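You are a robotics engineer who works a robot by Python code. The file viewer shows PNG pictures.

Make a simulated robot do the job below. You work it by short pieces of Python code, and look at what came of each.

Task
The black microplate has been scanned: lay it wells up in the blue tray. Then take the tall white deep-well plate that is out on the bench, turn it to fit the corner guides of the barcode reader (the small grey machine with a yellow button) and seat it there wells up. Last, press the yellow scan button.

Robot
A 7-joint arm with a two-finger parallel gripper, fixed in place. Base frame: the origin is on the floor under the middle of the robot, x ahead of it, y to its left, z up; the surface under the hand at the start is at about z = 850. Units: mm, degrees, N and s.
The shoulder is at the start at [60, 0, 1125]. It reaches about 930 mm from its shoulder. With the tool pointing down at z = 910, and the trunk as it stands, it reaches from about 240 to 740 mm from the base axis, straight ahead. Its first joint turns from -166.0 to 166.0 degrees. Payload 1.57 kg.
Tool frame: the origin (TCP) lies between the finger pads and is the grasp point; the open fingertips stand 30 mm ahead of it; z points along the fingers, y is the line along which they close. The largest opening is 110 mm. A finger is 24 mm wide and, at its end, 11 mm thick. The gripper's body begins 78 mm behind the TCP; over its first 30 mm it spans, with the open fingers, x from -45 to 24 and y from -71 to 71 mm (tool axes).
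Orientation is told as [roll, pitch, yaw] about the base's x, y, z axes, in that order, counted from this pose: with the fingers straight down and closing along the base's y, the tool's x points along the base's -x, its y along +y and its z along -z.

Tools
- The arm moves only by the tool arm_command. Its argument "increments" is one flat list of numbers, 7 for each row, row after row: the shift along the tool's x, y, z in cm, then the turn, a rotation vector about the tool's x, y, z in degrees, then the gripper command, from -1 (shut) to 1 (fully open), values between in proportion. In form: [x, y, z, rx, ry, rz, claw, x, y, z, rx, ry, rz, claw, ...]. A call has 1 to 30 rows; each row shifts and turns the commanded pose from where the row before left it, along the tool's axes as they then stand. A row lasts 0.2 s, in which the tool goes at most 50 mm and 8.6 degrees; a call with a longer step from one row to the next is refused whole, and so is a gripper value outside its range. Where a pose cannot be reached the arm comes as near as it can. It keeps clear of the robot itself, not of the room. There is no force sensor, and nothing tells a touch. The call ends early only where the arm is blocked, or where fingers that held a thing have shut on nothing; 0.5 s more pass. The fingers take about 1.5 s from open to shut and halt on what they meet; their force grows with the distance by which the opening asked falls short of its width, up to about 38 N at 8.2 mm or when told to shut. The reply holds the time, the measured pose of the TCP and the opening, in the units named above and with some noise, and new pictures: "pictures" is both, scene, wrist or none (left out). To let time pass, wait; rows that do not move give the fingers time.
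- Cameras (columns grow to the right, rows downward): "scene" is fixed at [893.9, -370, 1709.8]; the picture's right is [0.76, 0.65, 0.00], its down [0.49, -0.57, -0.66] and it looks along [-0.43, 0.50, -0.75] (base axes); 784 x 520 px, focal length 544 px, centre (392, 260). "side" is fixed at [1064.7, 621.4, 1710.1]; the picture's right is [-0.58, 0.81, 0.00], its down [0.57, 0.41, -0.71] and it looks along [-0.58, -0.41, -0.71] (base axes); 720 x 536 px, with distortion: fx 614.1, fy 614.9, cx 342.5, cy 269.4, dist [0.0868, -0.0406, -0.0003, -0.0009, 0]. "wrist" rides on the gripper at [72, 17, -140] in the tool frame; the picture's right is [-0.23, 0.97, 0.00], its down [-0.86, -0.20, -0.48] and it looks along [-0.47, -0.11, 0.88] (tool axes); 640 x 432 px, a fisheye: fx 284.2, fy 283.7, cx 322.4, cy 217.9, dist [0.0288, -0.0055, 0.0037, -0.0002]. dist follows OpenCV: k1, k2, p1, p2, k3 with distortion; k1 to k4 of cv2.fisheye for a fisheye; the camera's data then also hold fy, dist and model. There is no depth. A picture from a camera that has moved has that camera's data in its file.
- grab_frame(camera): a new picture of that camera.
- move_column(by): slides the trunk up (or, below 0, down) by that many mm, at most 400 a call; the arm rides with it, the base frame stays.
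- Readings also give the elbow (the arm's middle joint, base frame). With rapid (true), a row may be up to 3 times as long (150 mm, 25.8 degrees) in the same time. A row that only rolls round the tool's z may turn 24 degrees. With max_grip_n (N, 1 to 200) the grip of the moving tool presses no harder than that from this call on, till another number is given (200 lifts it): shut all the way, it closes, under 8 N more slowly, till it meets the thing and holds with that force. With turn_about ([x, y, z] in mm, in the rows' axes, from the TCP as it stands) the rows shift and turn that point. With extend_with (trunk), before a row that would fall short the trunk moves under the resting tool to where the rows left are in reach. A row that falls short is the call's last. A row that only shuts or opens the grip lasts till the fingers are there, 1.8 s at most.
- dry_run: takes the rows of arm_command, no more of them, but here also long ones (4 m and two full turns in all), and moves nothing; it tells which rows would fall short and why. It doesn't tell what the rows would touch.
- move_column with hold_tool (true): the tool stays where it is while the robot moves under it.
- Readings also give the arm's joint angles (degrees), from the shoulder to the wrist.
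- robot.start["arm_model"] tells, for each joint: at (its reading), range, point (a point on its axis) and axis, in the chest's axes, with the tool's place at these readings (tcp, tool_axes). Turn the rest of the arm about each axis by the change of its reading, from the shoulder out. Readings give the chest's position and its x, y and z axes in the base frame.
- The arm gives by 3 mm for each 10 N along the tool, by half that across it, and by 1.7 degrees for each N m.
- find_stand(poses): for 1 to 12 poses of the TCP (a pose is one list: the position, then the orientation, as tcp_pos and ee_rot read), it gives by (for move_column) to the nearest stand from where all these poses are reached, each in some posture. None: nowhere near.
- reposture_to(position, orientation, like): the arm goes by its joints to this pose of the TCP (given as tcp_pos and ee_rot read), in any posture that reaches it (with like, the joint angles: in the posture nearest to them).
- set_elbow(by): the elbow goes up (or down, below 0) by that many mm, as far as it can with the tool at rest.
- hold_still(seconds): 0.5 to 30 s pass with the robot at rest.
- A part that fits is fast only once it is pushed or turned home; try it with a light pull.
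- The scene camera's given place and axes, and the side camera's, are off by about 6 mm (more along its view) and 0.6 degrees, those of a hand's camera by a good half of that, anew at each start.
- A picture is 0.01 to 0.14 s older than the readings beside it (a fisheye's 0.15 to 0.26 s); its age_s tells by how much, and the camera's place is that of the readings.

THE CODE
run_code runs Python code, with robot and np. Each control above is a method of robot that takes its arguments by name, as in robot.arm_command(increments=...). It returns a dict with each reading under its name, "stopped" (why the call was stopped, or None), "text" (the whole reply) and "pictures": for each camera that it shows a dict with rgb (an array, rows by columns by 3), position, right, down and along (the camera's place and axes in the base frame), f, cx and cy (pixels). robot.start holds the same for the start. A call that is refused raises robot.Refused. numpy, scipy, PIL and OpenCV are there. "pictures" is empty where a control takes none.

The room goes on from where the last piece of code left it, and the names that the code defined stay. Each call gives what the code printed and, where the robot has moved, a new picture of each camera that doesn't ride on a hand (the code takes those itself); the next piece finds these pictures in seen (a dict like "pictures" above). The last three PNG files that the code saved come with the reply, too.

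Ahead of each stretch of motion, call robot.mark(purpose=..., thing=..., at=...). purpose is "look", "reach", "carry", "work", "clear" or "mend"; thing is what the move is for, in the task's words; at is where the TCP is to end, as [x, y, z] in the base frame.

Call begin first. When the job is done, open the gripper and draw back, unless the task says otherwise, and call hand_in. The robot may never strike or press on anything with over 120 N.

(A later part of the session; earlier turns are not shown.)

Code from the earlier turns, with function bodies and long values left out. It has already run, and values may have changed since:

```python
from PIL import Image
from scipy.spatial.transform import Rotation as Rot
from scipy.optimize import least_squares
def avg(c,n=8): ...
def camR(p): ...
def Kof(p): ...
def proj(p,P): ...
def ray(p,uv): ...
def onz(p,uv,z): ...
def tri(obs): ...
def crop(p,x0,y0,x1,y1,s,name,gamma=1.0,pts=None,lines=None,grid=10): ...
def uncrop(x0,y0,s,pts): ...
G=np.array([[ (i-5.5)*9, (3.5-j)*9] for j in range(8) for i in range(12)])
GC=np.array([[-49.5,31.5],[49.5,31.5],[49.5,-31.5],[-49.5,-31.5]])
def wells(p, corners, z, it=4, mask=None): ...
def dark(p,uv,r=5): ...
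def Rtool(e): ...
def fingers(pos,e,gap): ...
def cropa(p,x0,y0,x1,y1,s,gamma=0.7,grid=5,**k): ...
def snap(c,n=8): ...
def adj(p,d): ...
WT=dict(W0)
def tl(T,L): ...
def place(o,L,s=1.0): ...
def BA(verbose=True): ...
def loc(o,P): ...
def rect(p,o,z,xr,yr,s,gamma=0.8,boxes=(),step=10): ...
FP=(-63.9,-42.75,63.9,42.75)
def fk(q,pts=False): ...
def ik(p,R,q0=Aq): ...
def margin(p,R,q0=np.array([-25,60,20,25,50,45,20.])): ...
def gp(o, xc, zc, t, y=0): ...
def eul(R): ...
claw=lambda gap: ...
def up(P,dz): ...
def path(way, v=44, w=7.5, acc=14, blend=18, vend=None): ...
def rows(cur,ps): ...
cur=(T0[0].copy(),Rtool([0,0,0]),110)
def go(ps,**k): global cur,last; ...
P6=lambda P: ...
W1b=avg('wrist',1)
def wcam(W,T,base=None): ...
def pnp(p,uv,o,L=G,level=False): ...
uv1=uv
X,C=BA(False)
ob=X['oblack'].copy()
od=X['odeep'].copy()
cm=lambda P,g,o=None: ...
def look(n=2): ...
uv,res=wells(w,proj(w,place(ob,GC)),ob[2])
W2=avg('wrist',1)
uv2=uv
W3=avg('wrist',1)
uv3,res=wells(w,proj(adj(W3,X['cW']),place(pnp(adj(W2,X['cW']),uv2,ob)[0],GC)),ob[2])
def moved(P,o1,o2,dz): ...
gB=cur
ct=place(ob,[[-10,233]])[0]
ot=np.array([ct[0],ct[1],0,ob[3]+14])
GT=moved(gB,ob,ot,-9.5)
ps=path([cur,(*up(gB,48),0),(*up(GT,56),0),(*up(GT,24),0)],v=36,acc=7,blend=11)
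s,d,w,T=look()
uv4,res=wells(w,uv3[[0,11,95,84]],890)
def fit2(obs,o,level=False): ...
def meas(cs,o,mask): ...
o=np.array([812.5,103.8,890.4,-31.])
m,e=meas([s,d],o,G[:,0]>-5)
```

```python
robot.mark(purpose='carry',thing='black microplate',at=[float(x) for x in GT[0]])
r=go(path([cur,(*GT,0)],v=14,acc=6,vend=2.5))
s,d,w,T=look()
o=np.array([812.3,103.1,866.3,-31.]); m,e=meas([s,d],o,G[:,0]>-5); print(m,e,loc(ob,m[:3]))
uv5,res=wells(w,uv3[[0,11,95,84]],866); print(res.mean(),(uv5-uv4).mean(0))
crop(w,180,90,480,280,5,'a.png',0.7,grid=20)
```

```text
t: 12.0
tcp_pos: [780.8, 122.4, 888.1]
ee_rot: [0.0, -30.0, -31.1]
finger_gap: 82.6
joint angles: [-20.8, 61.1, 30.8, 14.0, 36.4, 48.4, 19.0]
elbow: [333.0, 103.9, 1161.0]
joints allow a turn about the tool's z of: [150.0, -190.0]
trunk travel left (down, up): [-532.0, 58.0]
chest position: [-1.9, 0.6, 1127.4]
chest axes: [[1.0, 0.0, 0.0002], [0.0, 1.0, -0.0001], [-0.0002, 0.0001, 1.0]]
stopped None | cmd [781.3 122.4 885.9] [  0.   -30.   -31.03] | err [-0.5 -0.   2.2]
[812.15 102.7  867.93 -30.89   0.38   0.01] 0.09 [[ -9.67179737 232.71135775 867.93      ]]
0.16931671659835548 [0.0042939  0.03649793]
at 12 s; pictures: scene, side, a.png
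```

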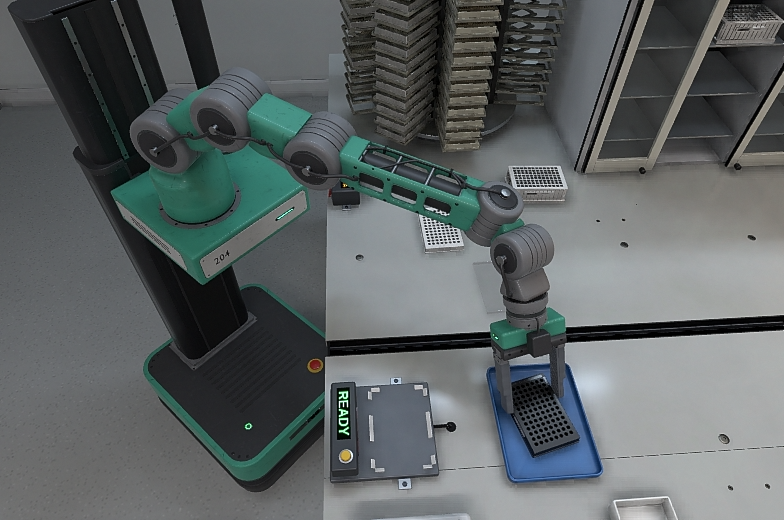

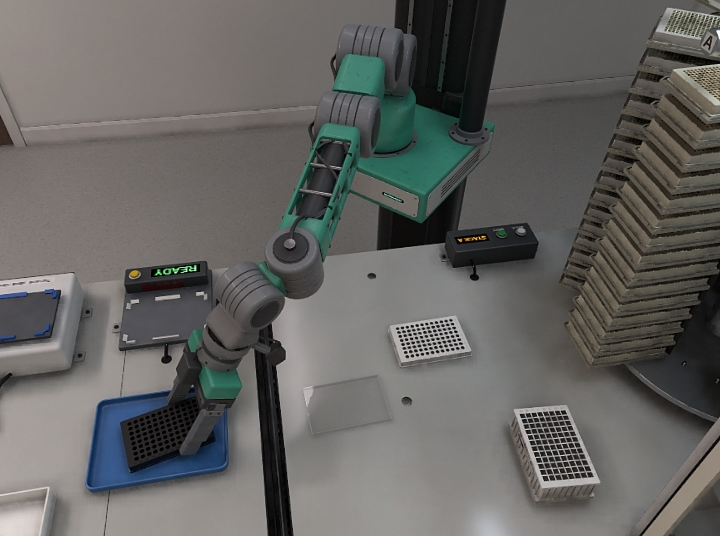

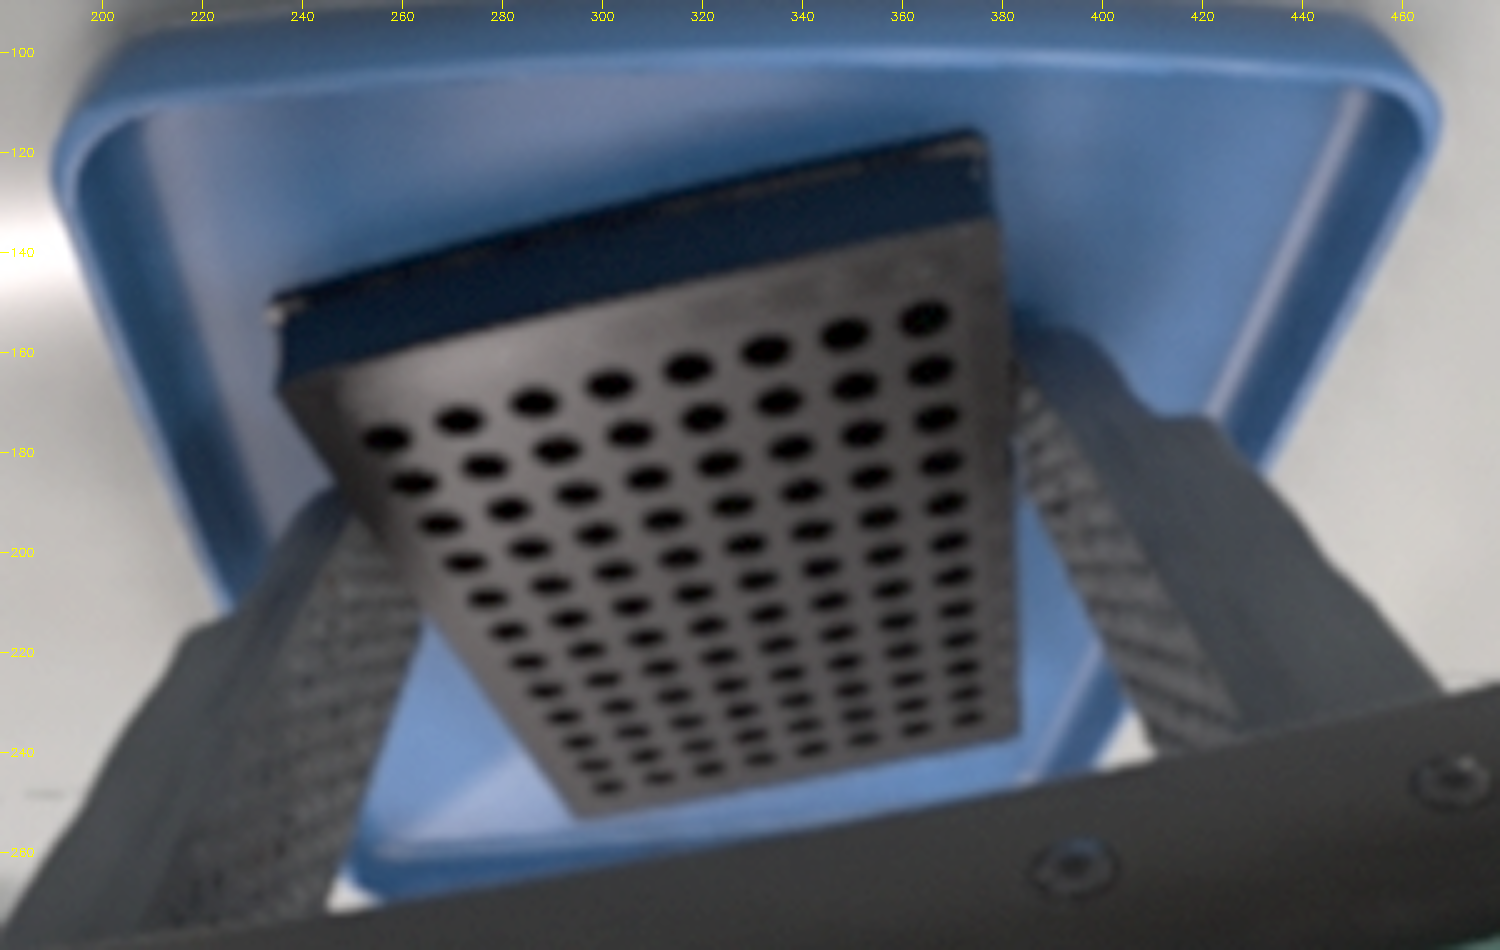

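```python
GD=gp(od,-6.5,868,22); o_=np.array([0.6,0.3,1.2])
a=(cur[0],cur[1],92)
p1=path([a,(*up(a,30),92),(*up(a,85),96),cm(up(GD,85),104,o_),cm(up(GD,48),104,o_)],v=45,acc=10,blend=14)
stk=np.array([[287,522],[352,588]]); q=np.array(last['joint angles'])
for P in p1[-7:]:
    q,e=ik(P[0],P[1],q); J=fk(q,True)[2]
    print(loc(od,P[0]).round(0),'j5',loc(od,J[4]).round(0),'j6',loc(od,J[5]).round(0),round(e,1))
print(len(p1),robot.dry_run(increments=rows(a,p1))['text'])
robot.mark(purpose='clear',thing='black microplate',at=[float(x) for x in cur[0]])
r=go([a])
s,d,w,T=look()
m,e=meas([s,d],np.array([812.2,102.7,867.5,-31.]),G[:,0]>-5); print(m,e); mT=m
assert r['finger_gap']>89
robot.mark(purpose='reach',thing='tall white deep-well plate',at=[float(x) for x in GD[0]])
r=go(p1)
s,d,w,T=look()
print(meas([s,d],mT,G[:,0]>-99))
uv,res=wells(w,proj(w,place(od,GC)),od[2]); print(res.mean(),pnp(w,uv,od),od)
crop(w,180,60,480,280,5,'a.png',1,grid=20,pts=uv)
```

```text
[[ -31. -121.  981.]] j5 [[-199.  -82. 1222.]] j6 [[-125.  -93. 1203.]] 0.0
[[-22. -79. 982.]] j5 [[-192.  -55. 1222.]] j6 [[-116.  -61. 1206.]] 0.0
[[-15. -38. 983.]] j5 [[-184.  -30. 1221.]] j6 [[-108.  -30. 1208.]] 0.0
[[ -9.  -9. 981.]] j5 [[-177.  -11. 1218.]] j6 [[-101.   -7. 1206.]] 0.0
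[[ -7.  -1. 966.]] j5 [[-174.   -6. 1204.]] j6 [[ -98.   -0. 1191.]] 0.0
[[ -7.   0. 952.]] j5 [[-174.   -6. 1192.]] j6 [[ -98.    0. 1178.]] 0.0
[[ -7.   0. 947.]] j5 [[-174.   -6. 1188.]] j6 [[ -98.    0. 1172.]] 0.0
20 every row is in reach
t: 12.8
tcp_pos: [781.1, 122.5, 887.7]
ee_rot: [0.1, -30.1, -31.1]
finger_gap: 92.0
joint angles: [-20.8, 60.9, 31.1, 14.0, 36.2, 48.2, 19.2]
elbow: [333.0, 103.9, 1161.0]
joints allow a turn about the tool's z of: [150.0, -190.0]
trunk travel left (down, up): [-532.0, 58.0]
chest position: [-1.9, 0.6, 1127.3]
chest axes: [[1.0, -0.0001, 0.0002], [0.0001, 1.0, 0.0], [-0.0002, 0.0, 1.0]]
stopped None | cmd [781.3 122.4 885.9] [  0.   -30.   -31.03] | err [-0.2  0.1  1.8]
[814.15 106.22 867.06 -31.1   -0.87  -0.23] 0.6
t: 17.3
tcp_pos: [504.4, 590.5, 948.5]
ee_rot: [0.0, -21.9, 41.3]
finger_gap: 102.8
joint angles: [-55.9, 50.4, 32.2, 18.3, 9.9, 57.4, 5.2]
elbow: [215.6, 230.1, 1208.6]
joints allow a turn about the tool's z of: [170.0, -170.0]
trunk travel left (down, up): [-532.0, 58.0]
chest position: [0.7, -0.0, 1124.8]
chest axes: [[1.0, 0.0, 0.0001], [0.0, 1.0, -0.0001], [-0.0001, 0.0001, 1.0]]
stopped None | cmd [503.2 590.7 947.1] [ -0.   -22.    41.58] | err [ 1.2 -0.2  1.4]
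(array([814.52, 106.7 , 867.6 , -31.28,  -0.06,  -0.  ]), np.float64(0.09))
0.11328921958616946 (array([510.11, 597.29, 892.74,  41.49,  -0.06,  -0.18]), np.float64(0.1)) [508.7590572  595.37573038 892.81308703  41.57609873]
at 17 s; pictures: scene, side, a.png
```

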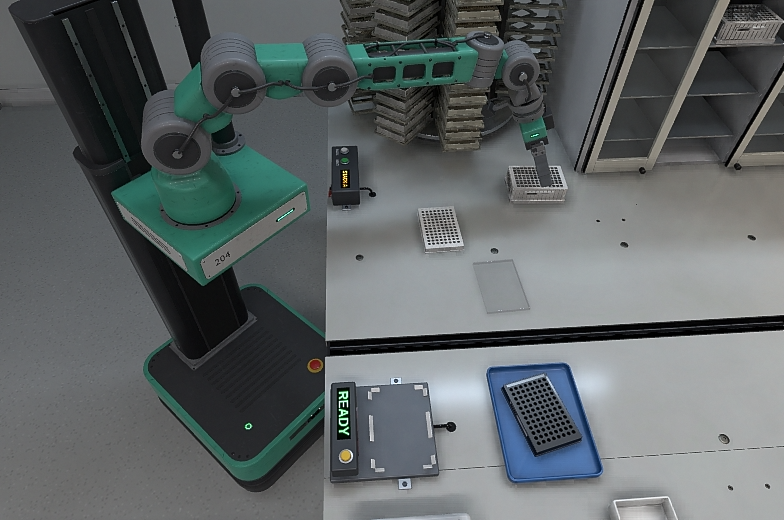

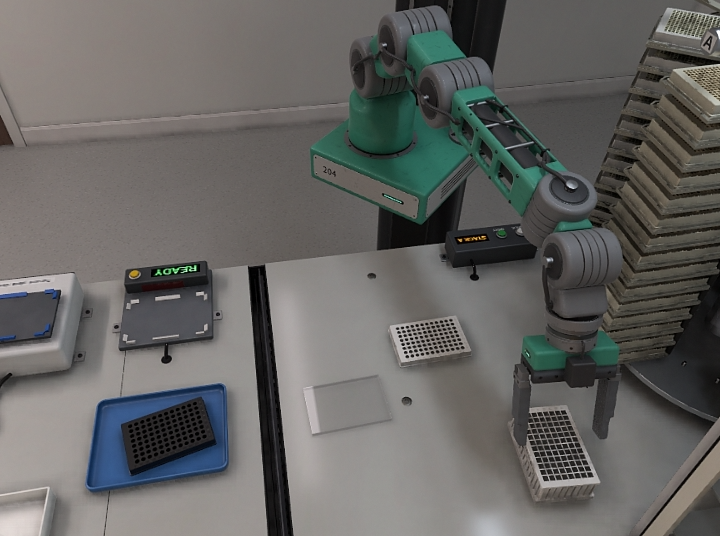

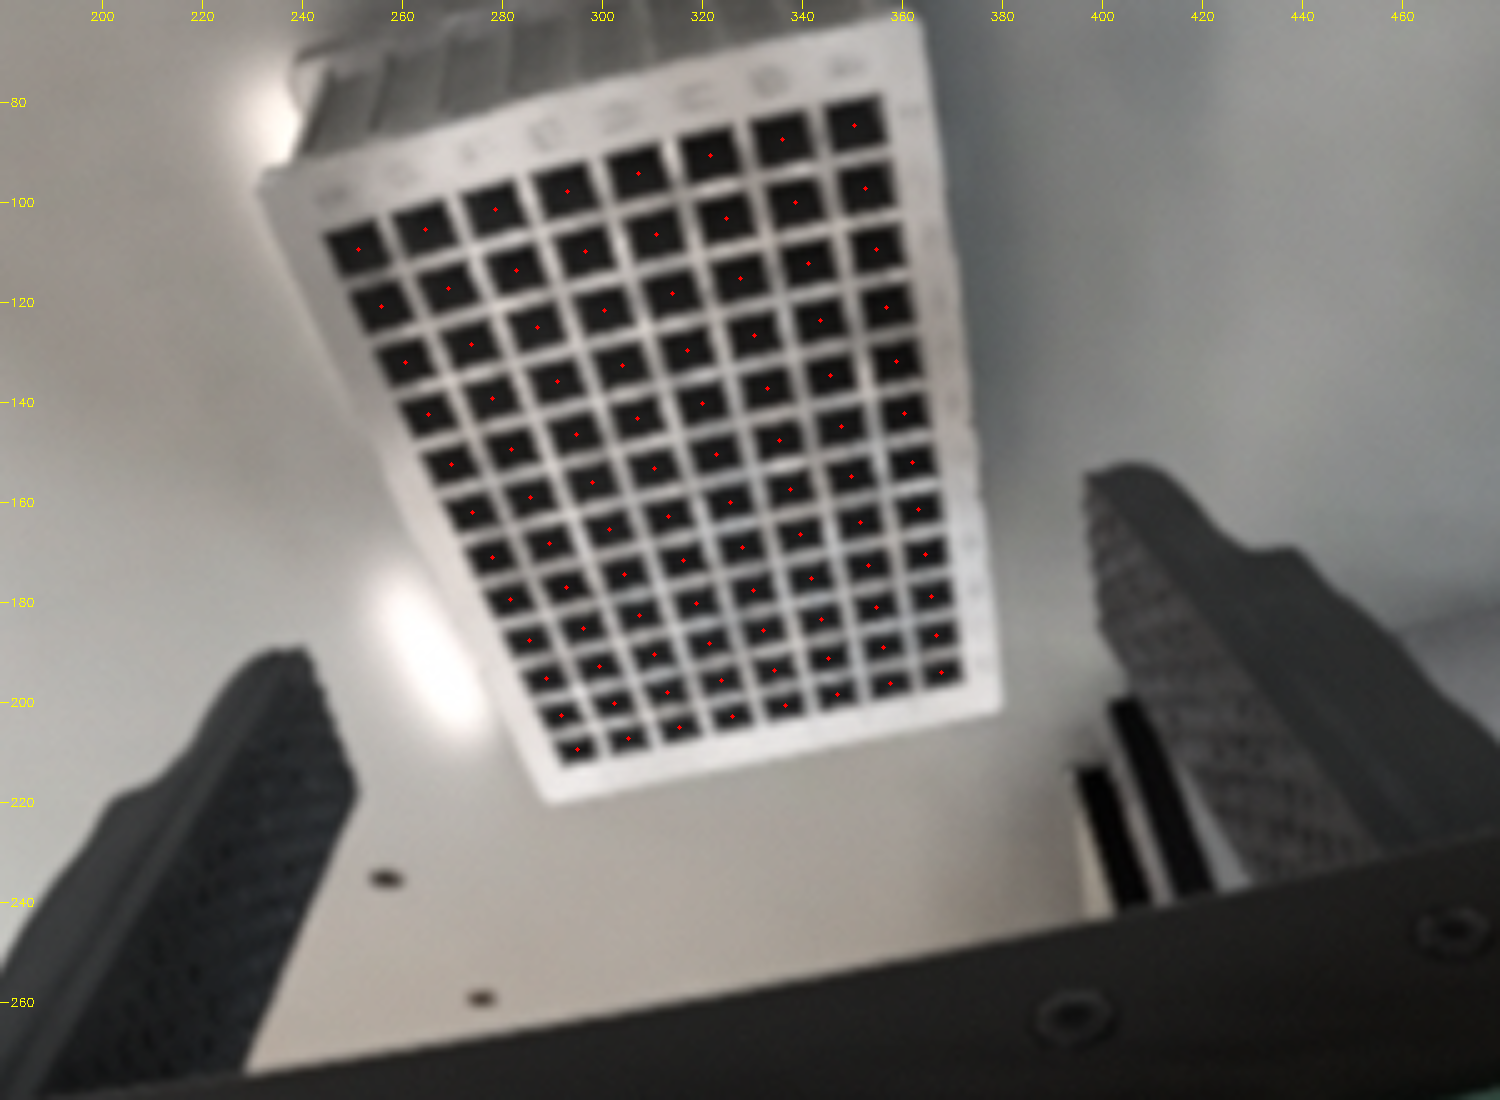

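```python
m=pnp(w,uv,od)[0]
tgt=gp(m,-6.5,m[2]-25,22)
off=np.array(last['tcp_pos'])-cur[0]
gD=(tgt[0]-off,Rtool([0,-22,41.7]),104)
robot.mark(purpose='reach',thing='tall white deep-well plate',at=[float(x) for x in tgt[0]])
r=go(path([cur,gD],v=22,acc=8,vend=4))
s,d,w,T=look()
uv,res=wells(w,proj(w,place(m,GC)),m[2]); m2,e=pnp(w,uv,od); L=loc(m2,T[0])[0]; print(res.mean(),m2,e,L,L[2]-m2[2])
if abs(L[1])<2.5 and e<0.3:
    r=go([(cur[0],cur[1],0)],max_grip_n=25)
    s,d,w,T=look()
    uvD,res=wells(w,uv[[0,11,95,84]],m[2]); m3,e=pnp(w,uvD,od); print(res.mean(),m3,e,loc(m3,T[0]))
crop(w,180,60,480,280,5,'a.png',1,grid=20)
```

```text
t: 18.8
tcp_pos: [503.1, 593.6, 899.1]
ee_rot: [0.2, -21.7, 41.4]
finger_gap: 102.8
joint angles: [-56.0, 55.3, 31.8, 17.8, 9.0, 53.5, 6.4]
elbow: [217.4, 239.2, 1183.9]
joints allow a turn about the tool's z of: [160.0, -180.0]
trunk travel left (down, up): [-532.0, 58.0]
chest position: [0.8, 0.1, 1124.8]
chest axes: [[1.0, 0.0, 0.0], [0.0, 1.0, -0.0001], [0.0, 0.0001, 1.0]]
stopped None | cmd [504.  593.1 898.7] [ -0.  -22.   41.7] | err [-0.9  0.5  0.4]
0.1300631591328 [508.45 596.95 891.62  41.62   0.13  -0.01] 0.11 [ -6.22450679   1.04905446 899.1       ] 7.480000000000018
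t: 20.6
tcp_pos: [504.9, 595.5, 898.4]
ee_rot: [0.0, -21.8, 42.0]
finger_gap: 82.1
joint angles: [-55.8, 55.5, 32.2, 16.8, 8.7, 53.9, 6.0]
elbow: [223.3, 237.5, 1177.9]
joints allow a turn about the tool's z of: [160.0, -180.0]
trunk travel left (down, up): [-532.0, 58.0]
chest position: [0.9, 0.2, 1124.8]
chest axes: [[1.0, 0.0, -0.0001], [0.0, 1.0, -0.0003], [0.0001, 0.0003, 1.0]]
stopped None | cmd [504.  593.1 898.7] [ -0.  -22.   41.7] | err [ 0.9  2.4 -0.3]
0.1388105090625982 [509.56 599.44 892.5   41.86  -0.03  -0.04] 0.13 [[ -6.09987591   0.17525374 898.4       ]]
at 21 s; pictures: scene, side, a.png
```

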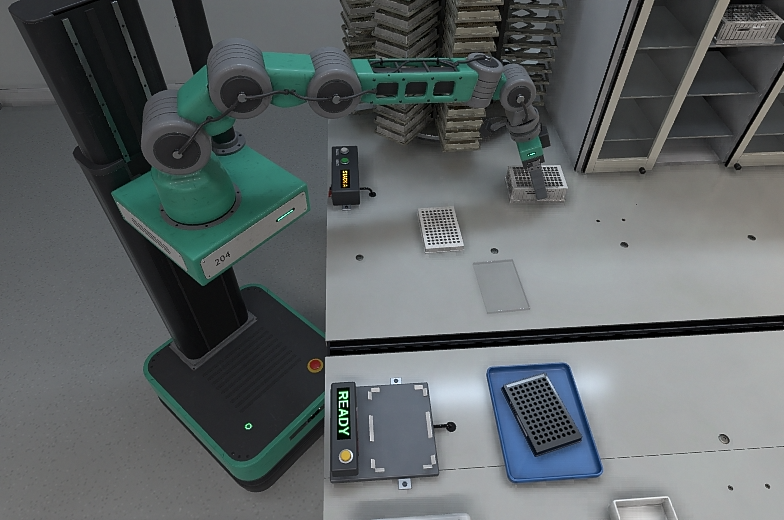

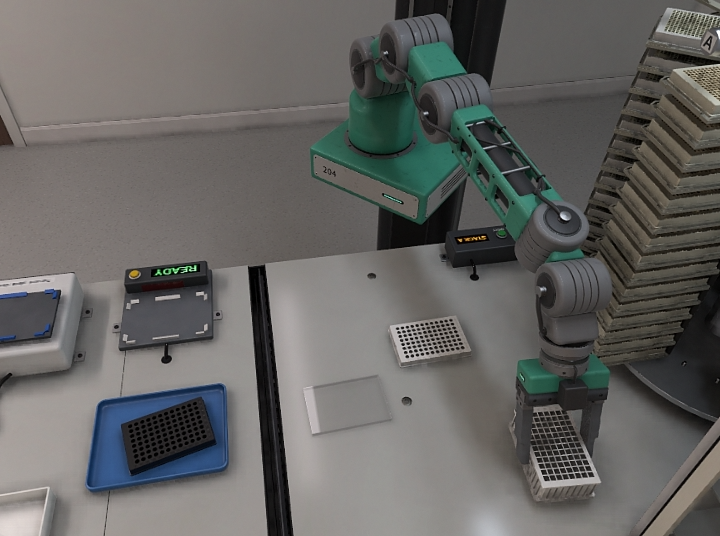

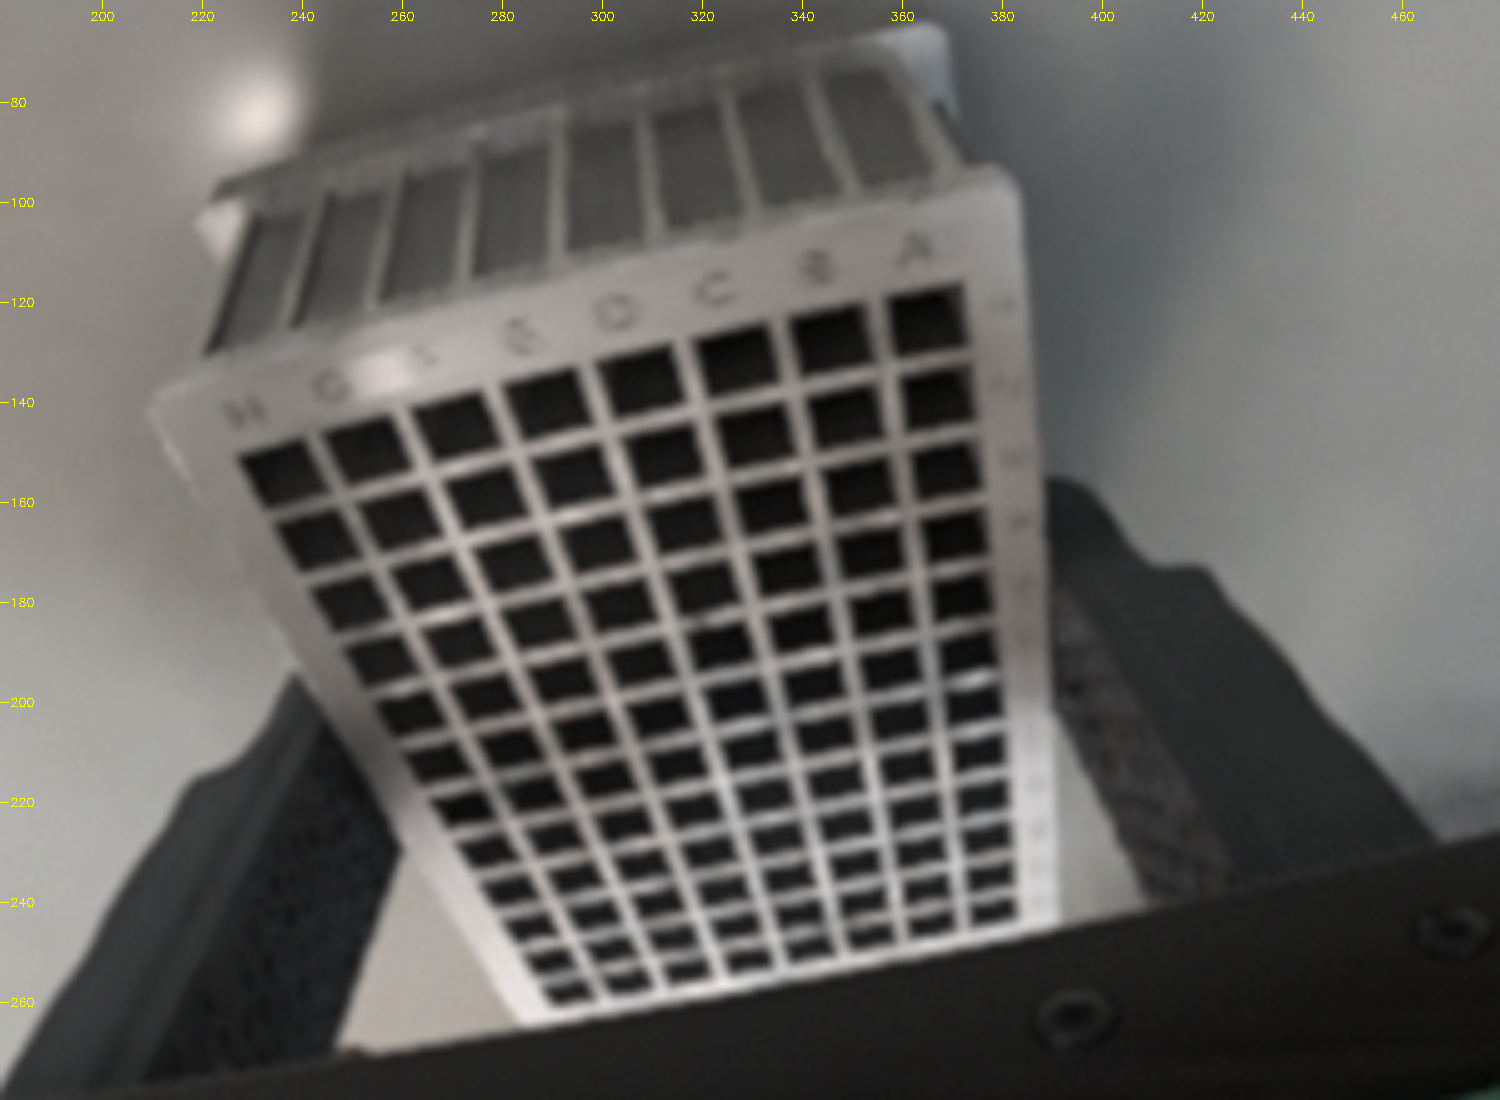

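```python
gD=cur
pr=place([ob[0],ob[1],0,ob[3]],[[-6.1,0.2,909.6]])[0]; GR=(pr,Rtool([0,-21.9,ob[3]+0.1]))
ps=path([cur,(*up(gD,72),0),(*up(GR,66),0),(*up(GR,17),0)],v=44,acc=7,vend=6,blend=13)
print(len(ps),[np.r_[loc(ob,p[0])[0],eul(p[1])[2]].round(0).tolist() for p in ps[-6:]]); dr=robot.dry_run(increments=rows(cur,ps))['text']; print(dr)
assert 'every row' in dr
robot.mark(purpose='carry',thing='tall white deep-well plate',at=[float(x) for x in pr])
r=go(ps)
s,d,w,T=look()
uv,res=wells(w,uvD[[0,11,95,84]],922); m,e=pnp(w,uv,[*ob[:2],922,ob[3]]); print(res.mean(),(uv-uvD).mean(0),m,loc(ob,m[:3]))
m,e=meas([s,d],np.array([*ob[:2],922.5,ob[3]]),G[:,0]>15); print(m,e,loc(ob,m[:3]))
crop(w,160,30,480,280,5,'a.png',0.9,grid=20)
pp=place(m,G)
Image.fromarray(np.hstack([cropa(s,330,350,455,490,7,grid=10,gamma=0.9,pts=proj(s,pp)),cropa(d,100,220,235,360,7,grid=10,gamma=0.8,pts=proj(d,pp))])).save('b.png')
```

```text
25 [[-29.0, 15.0, 975.0, -41.0], [-10.0, 3.0, 970.0, -44.0], [-6.0, 0.0, 954.0, -45.0], [-6.0, 0.0, 939.0, -45.0], [-6.0, 0.0, 930.0, -45.0], [-6.0, 0.0, 927.0, -45.0]]
every row is in reach
t: 26.0
tcp_pos: [649.5, -63.1, 925.6]
ee_rot: [0.0, -21.7, -44.8]
finger_gap: 82.1
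joint angles: [-3.2, 10.8, 58.1, 50.3, 22.4, 43.5, 30.1]
elbow: [247.4, 10.7, 1295.7]
joints allow a turn about the tool's z of: [150.0, -200.0]
trunk travel left (down, up): [-532.0, 58.0]
chest position: [-0.4, 0.7, 1121.7]
chest axes: [[1.0, 0.0, -0.0001], [0.0, 1.0, 0.0], [0.0001, 0.0, 1.0]]
stopped None | cmd [650.2 -64.1 926.6] [  0.   -21.9  -44.93] | err [-0.7  1.  -1. ]
0.08506971535606937 [ 0.07693651 -0.0449602 ] [653.72 -67.49 919.68 -45.    -0.12   0.11] [[ -1.21507608   0.34702128 919.68      ]]
[653.23 -68.07 920.9  -45.12   0.03   0.06] 0.11 [[ -1.1509769   -0.40954418 920.9       ]]
at 26 s; pictures: scene, side, a.png, b.png
```

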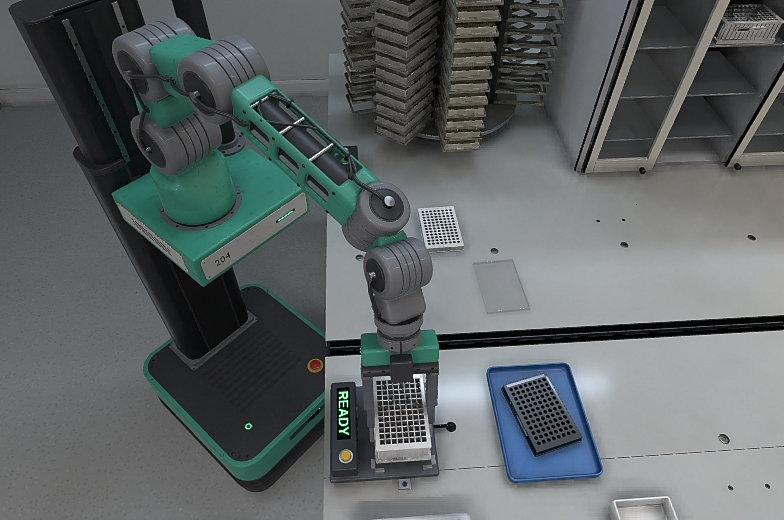

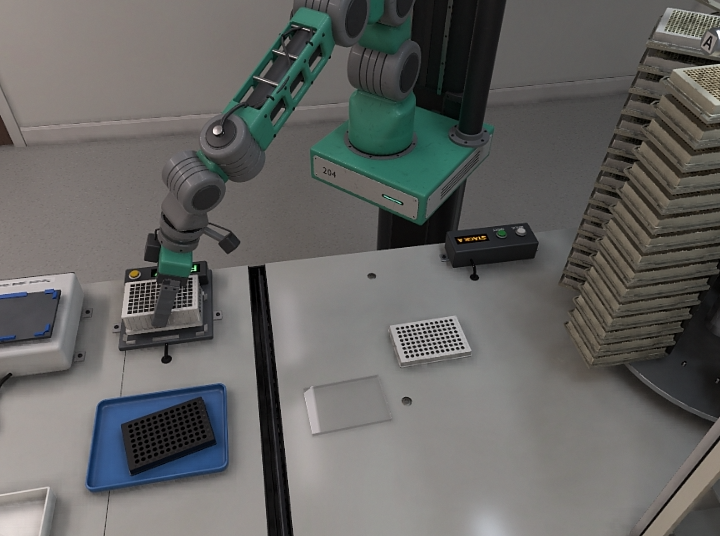

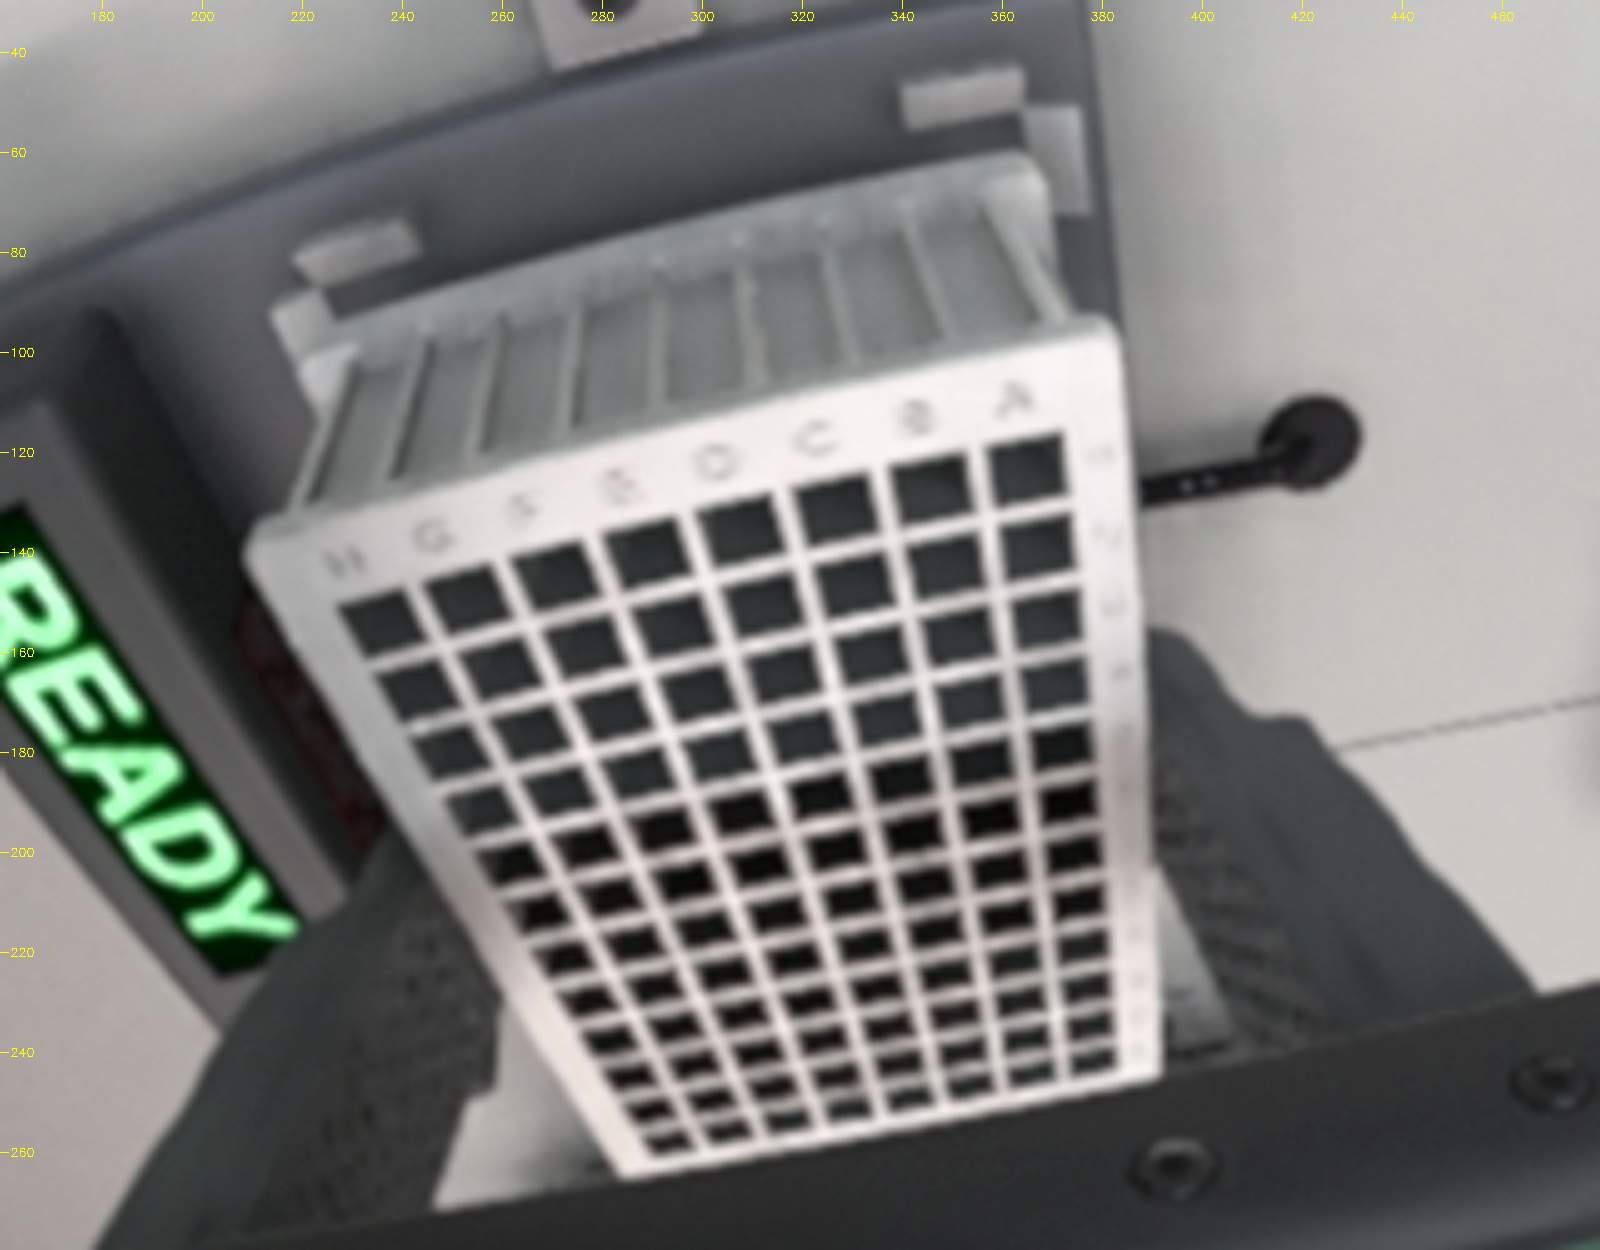

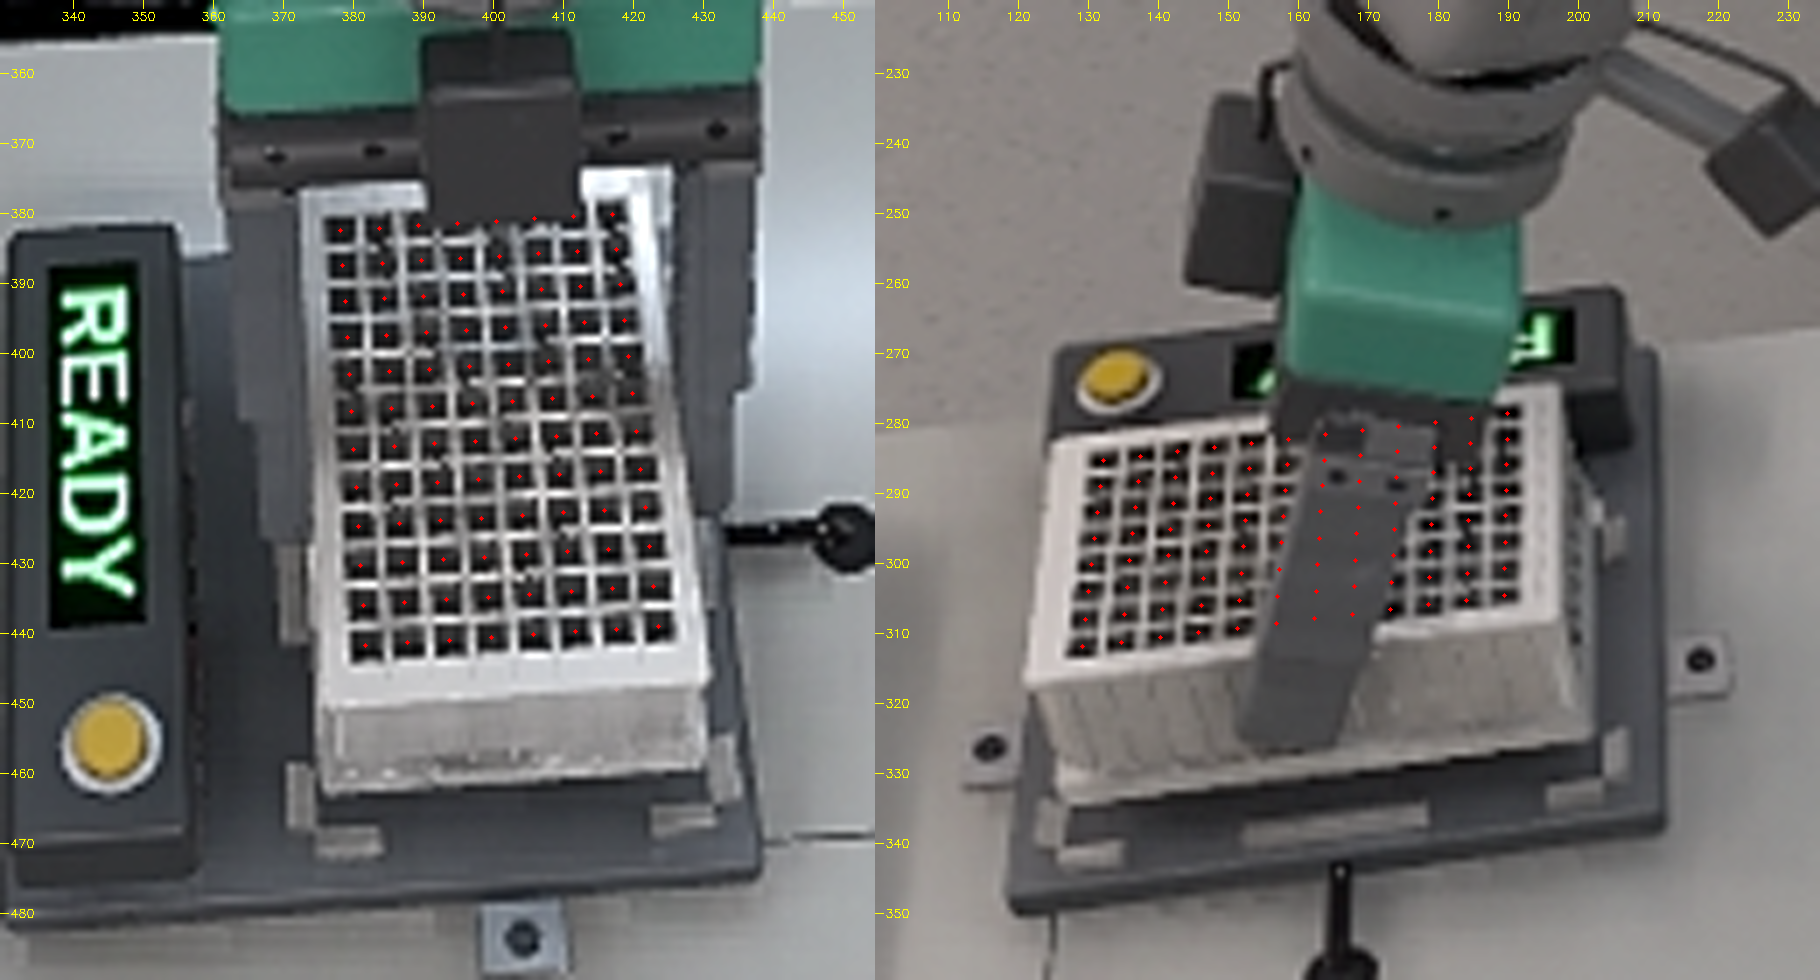

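```python
dxy=place([0,0,0,ob[3]],[[1.1,0.25]])[0]
seat=(cur[0]+dxy+[0,0,-16.8],cur[1],0)
robot.mark(purpose='carry',thing='tall white deep-well plate',at=[float(x) for x in seat[0]])
r=go(path([cur,(cur[0]+dxy+[0,0,-7],cur[1],0),seat],v=6,acc=4,vend=1.5,blend=1.5))
s,d,w,T=look()
uv,res=wells(w,uvD[[0,11,95,84]],905); m,e=pnp(w,uv,[*ob[:2],905,ob[3]]); print(res.mean(),(uv-uvD).mean(0),m,loc(ob,m[:3]))
m,e=meas([s,d],np.array([*ob[:2],905.3,ob[3]]),G[:,0]>15); print(m,e,loc(ob,m[:3]))
crop(w,160,30,480,280,5,'a.png',0.9,grid=20)
Image.fromarray(np.hstack([cropa(s,330,350,455,490,7,grid=10,gamma=0.9),cropa(d,100,220,235,360,7,grid=10,gamma=0.8)])).save('b.png')
```

```text
t: 27.5
tcp_pos: [649.9, -65.2, 911.0]
ee_rot: [0.0, -21.8, -44.8]
finger_gap: 82.1
joint angles: [-3.1, 12.5, 58.5, 49.8, 21.8, 42.1, 30.8]
elbow: [254.9, 8.5, 1289.1]
joints allow a turn about the tool's z of: [140.0, -200.0]
trunk travel left (down, up): [-529.0, 61.0]
chest position: [-0.5, 0.7, 1121.7]
chest axes: [[1.0, 0.0, 0.0], [0.0, 1.0, 0.0], [0.0, 0.0, 1.0]]
stopped None | cmd [651.1 -64.7 909.8] [  0.   -21.9  -44.93] | err [-1.2 -0.5  1.2]
0.08580001553689331 [ 0.07365207 -0.04739345] [654.11 -69.58 905.11 -44.99  -0.11   0.01] [[  0.53927859  -0.85399483 905.11      ]]
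[654.41 -69.03 905.37 -44.99   0.03   0.12] 0.12 [[  0.36213684  -0.25306156 905.37      ]]
at 28 s; pictures: scene, side, a.png, b.png
```

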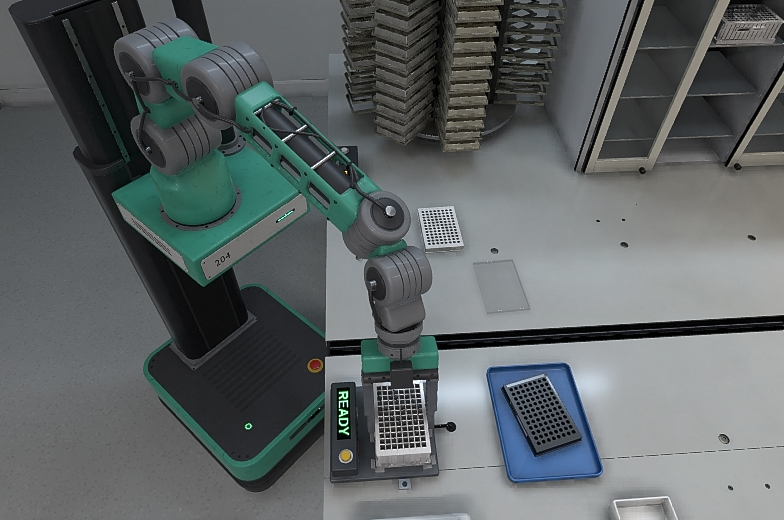

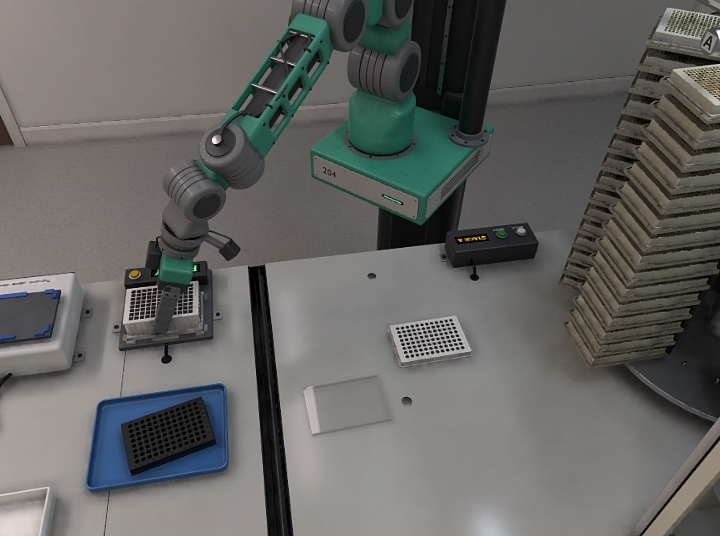

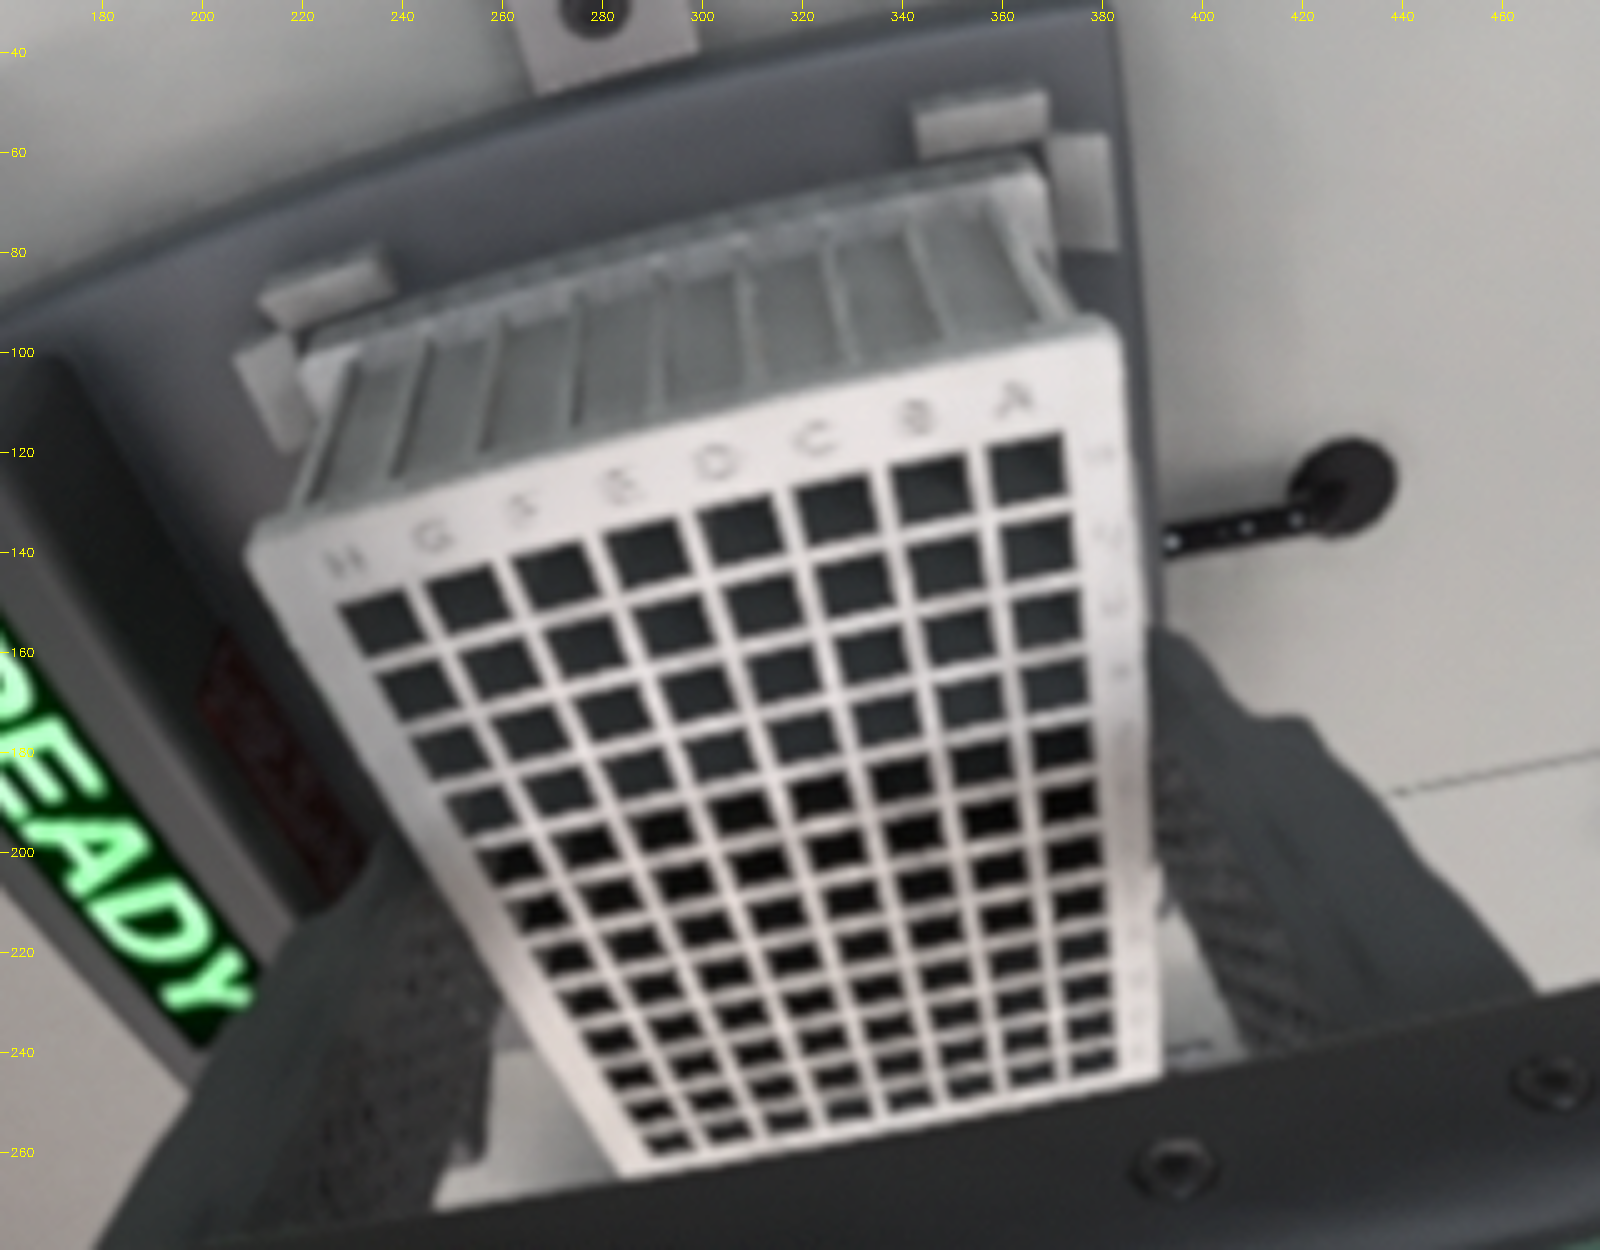

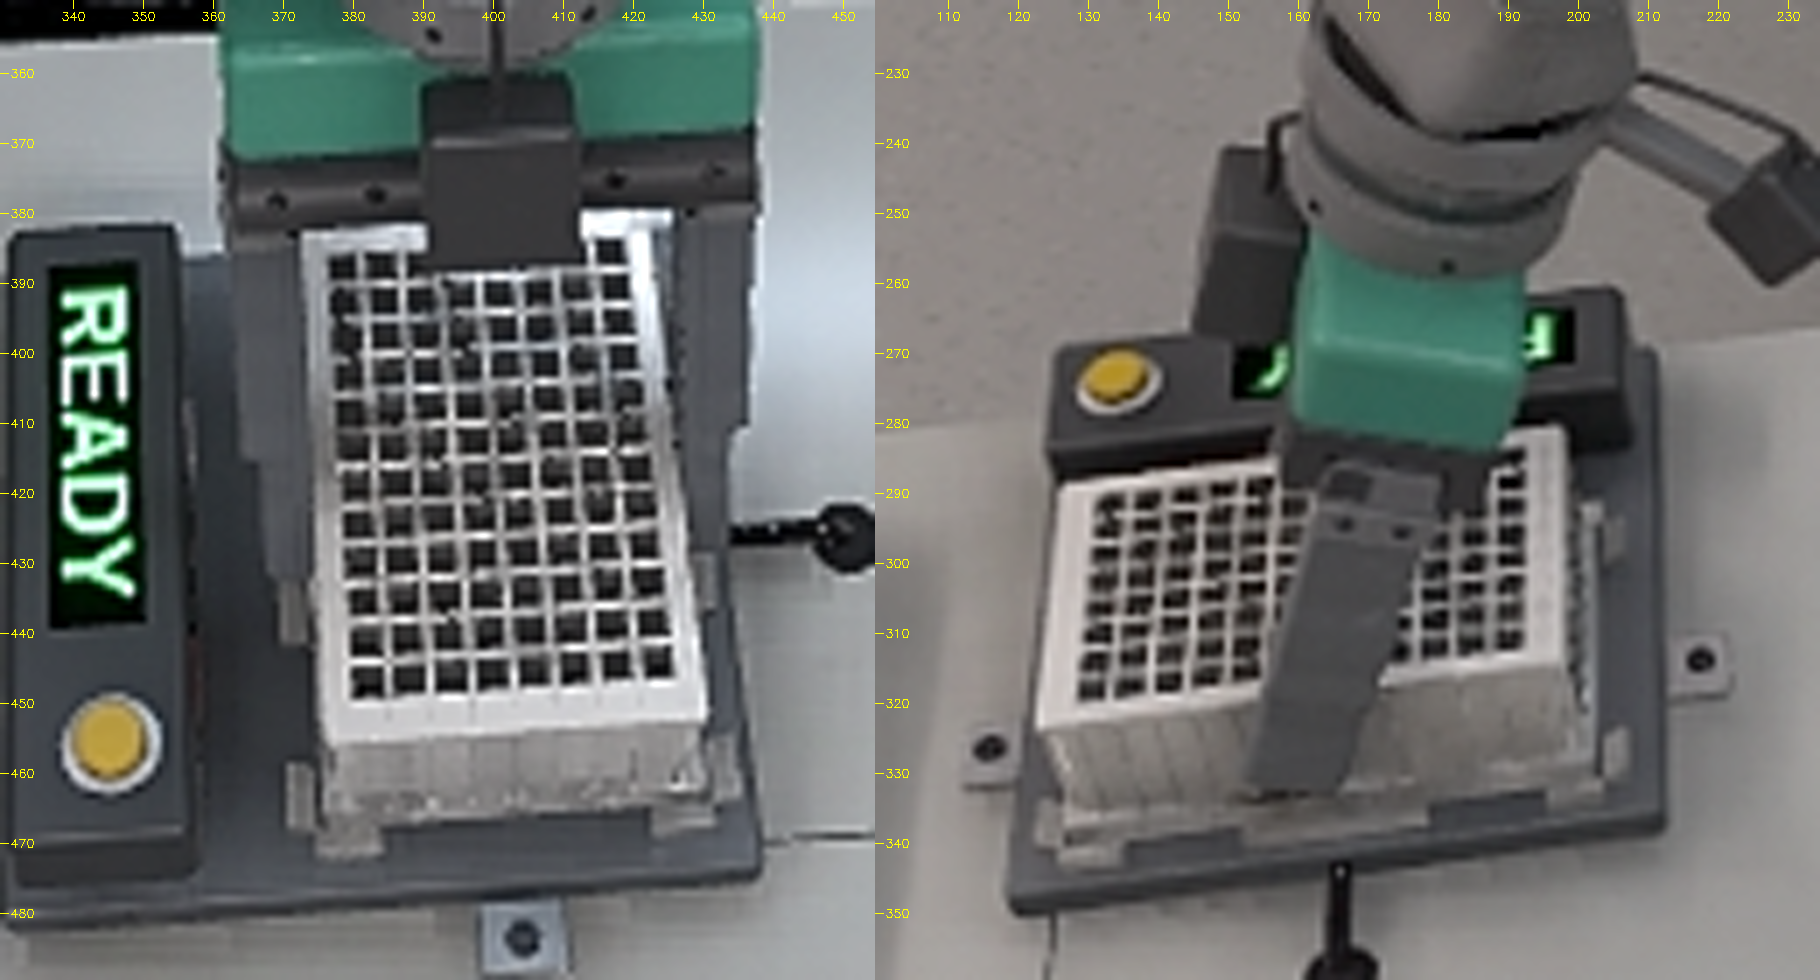

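```python
robot.mark(purpose='clear',thing='tall white deep-well plate',at=[float(x) for x in cur[0]])
r=go([(cur[0],cur[1],98)])
s,d,w,T=look()
m,e=meas([s,d],np.array([*ob[:2],905.3,ob[3]]),G[:,0]>15); print(m,e,loc(ob,m[:3]))
uv,res=wells(w,uvD[[0,11,95,84]],905); print(res.mean(),(uv-uvD).mean(0))
crop(w,160,30,480,280,5,'a.png',0.9,grid=20)
bt=X['pbtn']; print(bt,loc(ob,bt))
ob_=[bt[0],bt[1],0,ob[3]]
Image.fromarray(np.hstack([rect(c,ob_,bt[2],(-30,30),(-30,55),10,boxes=[(-12,-11,12,11)]) for c in (s,d)])).save('b.png')
```

```text
t: 28.7
tcp_pos: [649.9, -65.1, 910.8]
ee_rot: [0.0, -21.8, -44.8]
finger_gap: 97.9
joint angles: [-3.1, 12.5, 58.5, 49.8, 21.8, 42.1, 30.7]
elbow: [254.9, 8.5, 1289.1]
joints allow a turn about the tool's z of: [140.0, -200.0]
trunk travel left (down, up): [-529.0, 61.0]
chest position: [-0.5, 0.7, 1121.7]
chest axes: [[1.0, 0.0, 0.0], [0.0, 1.0, -0.0001], [0.0, 0.0001, 1.0]]
stopped None | cmd [651.1 -64.7 909.8] [  0.   -21.9  -44.93] | err [-1.2 -0.4  1. ]
[654.53 -68.98 905.37 -45.01   0.08   0.18] 0.13 [[  0.41156129  -0.13282336 905.37      ]]
0.08697798483098623 [0.13233789 0.22141942]
[ 630.54250794 -169.63426866  897.13927241] [[ 54.67668436 -88.23491183 897.13927241]]
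at 29 s; pictures: scene, side, a.png, b.png
```

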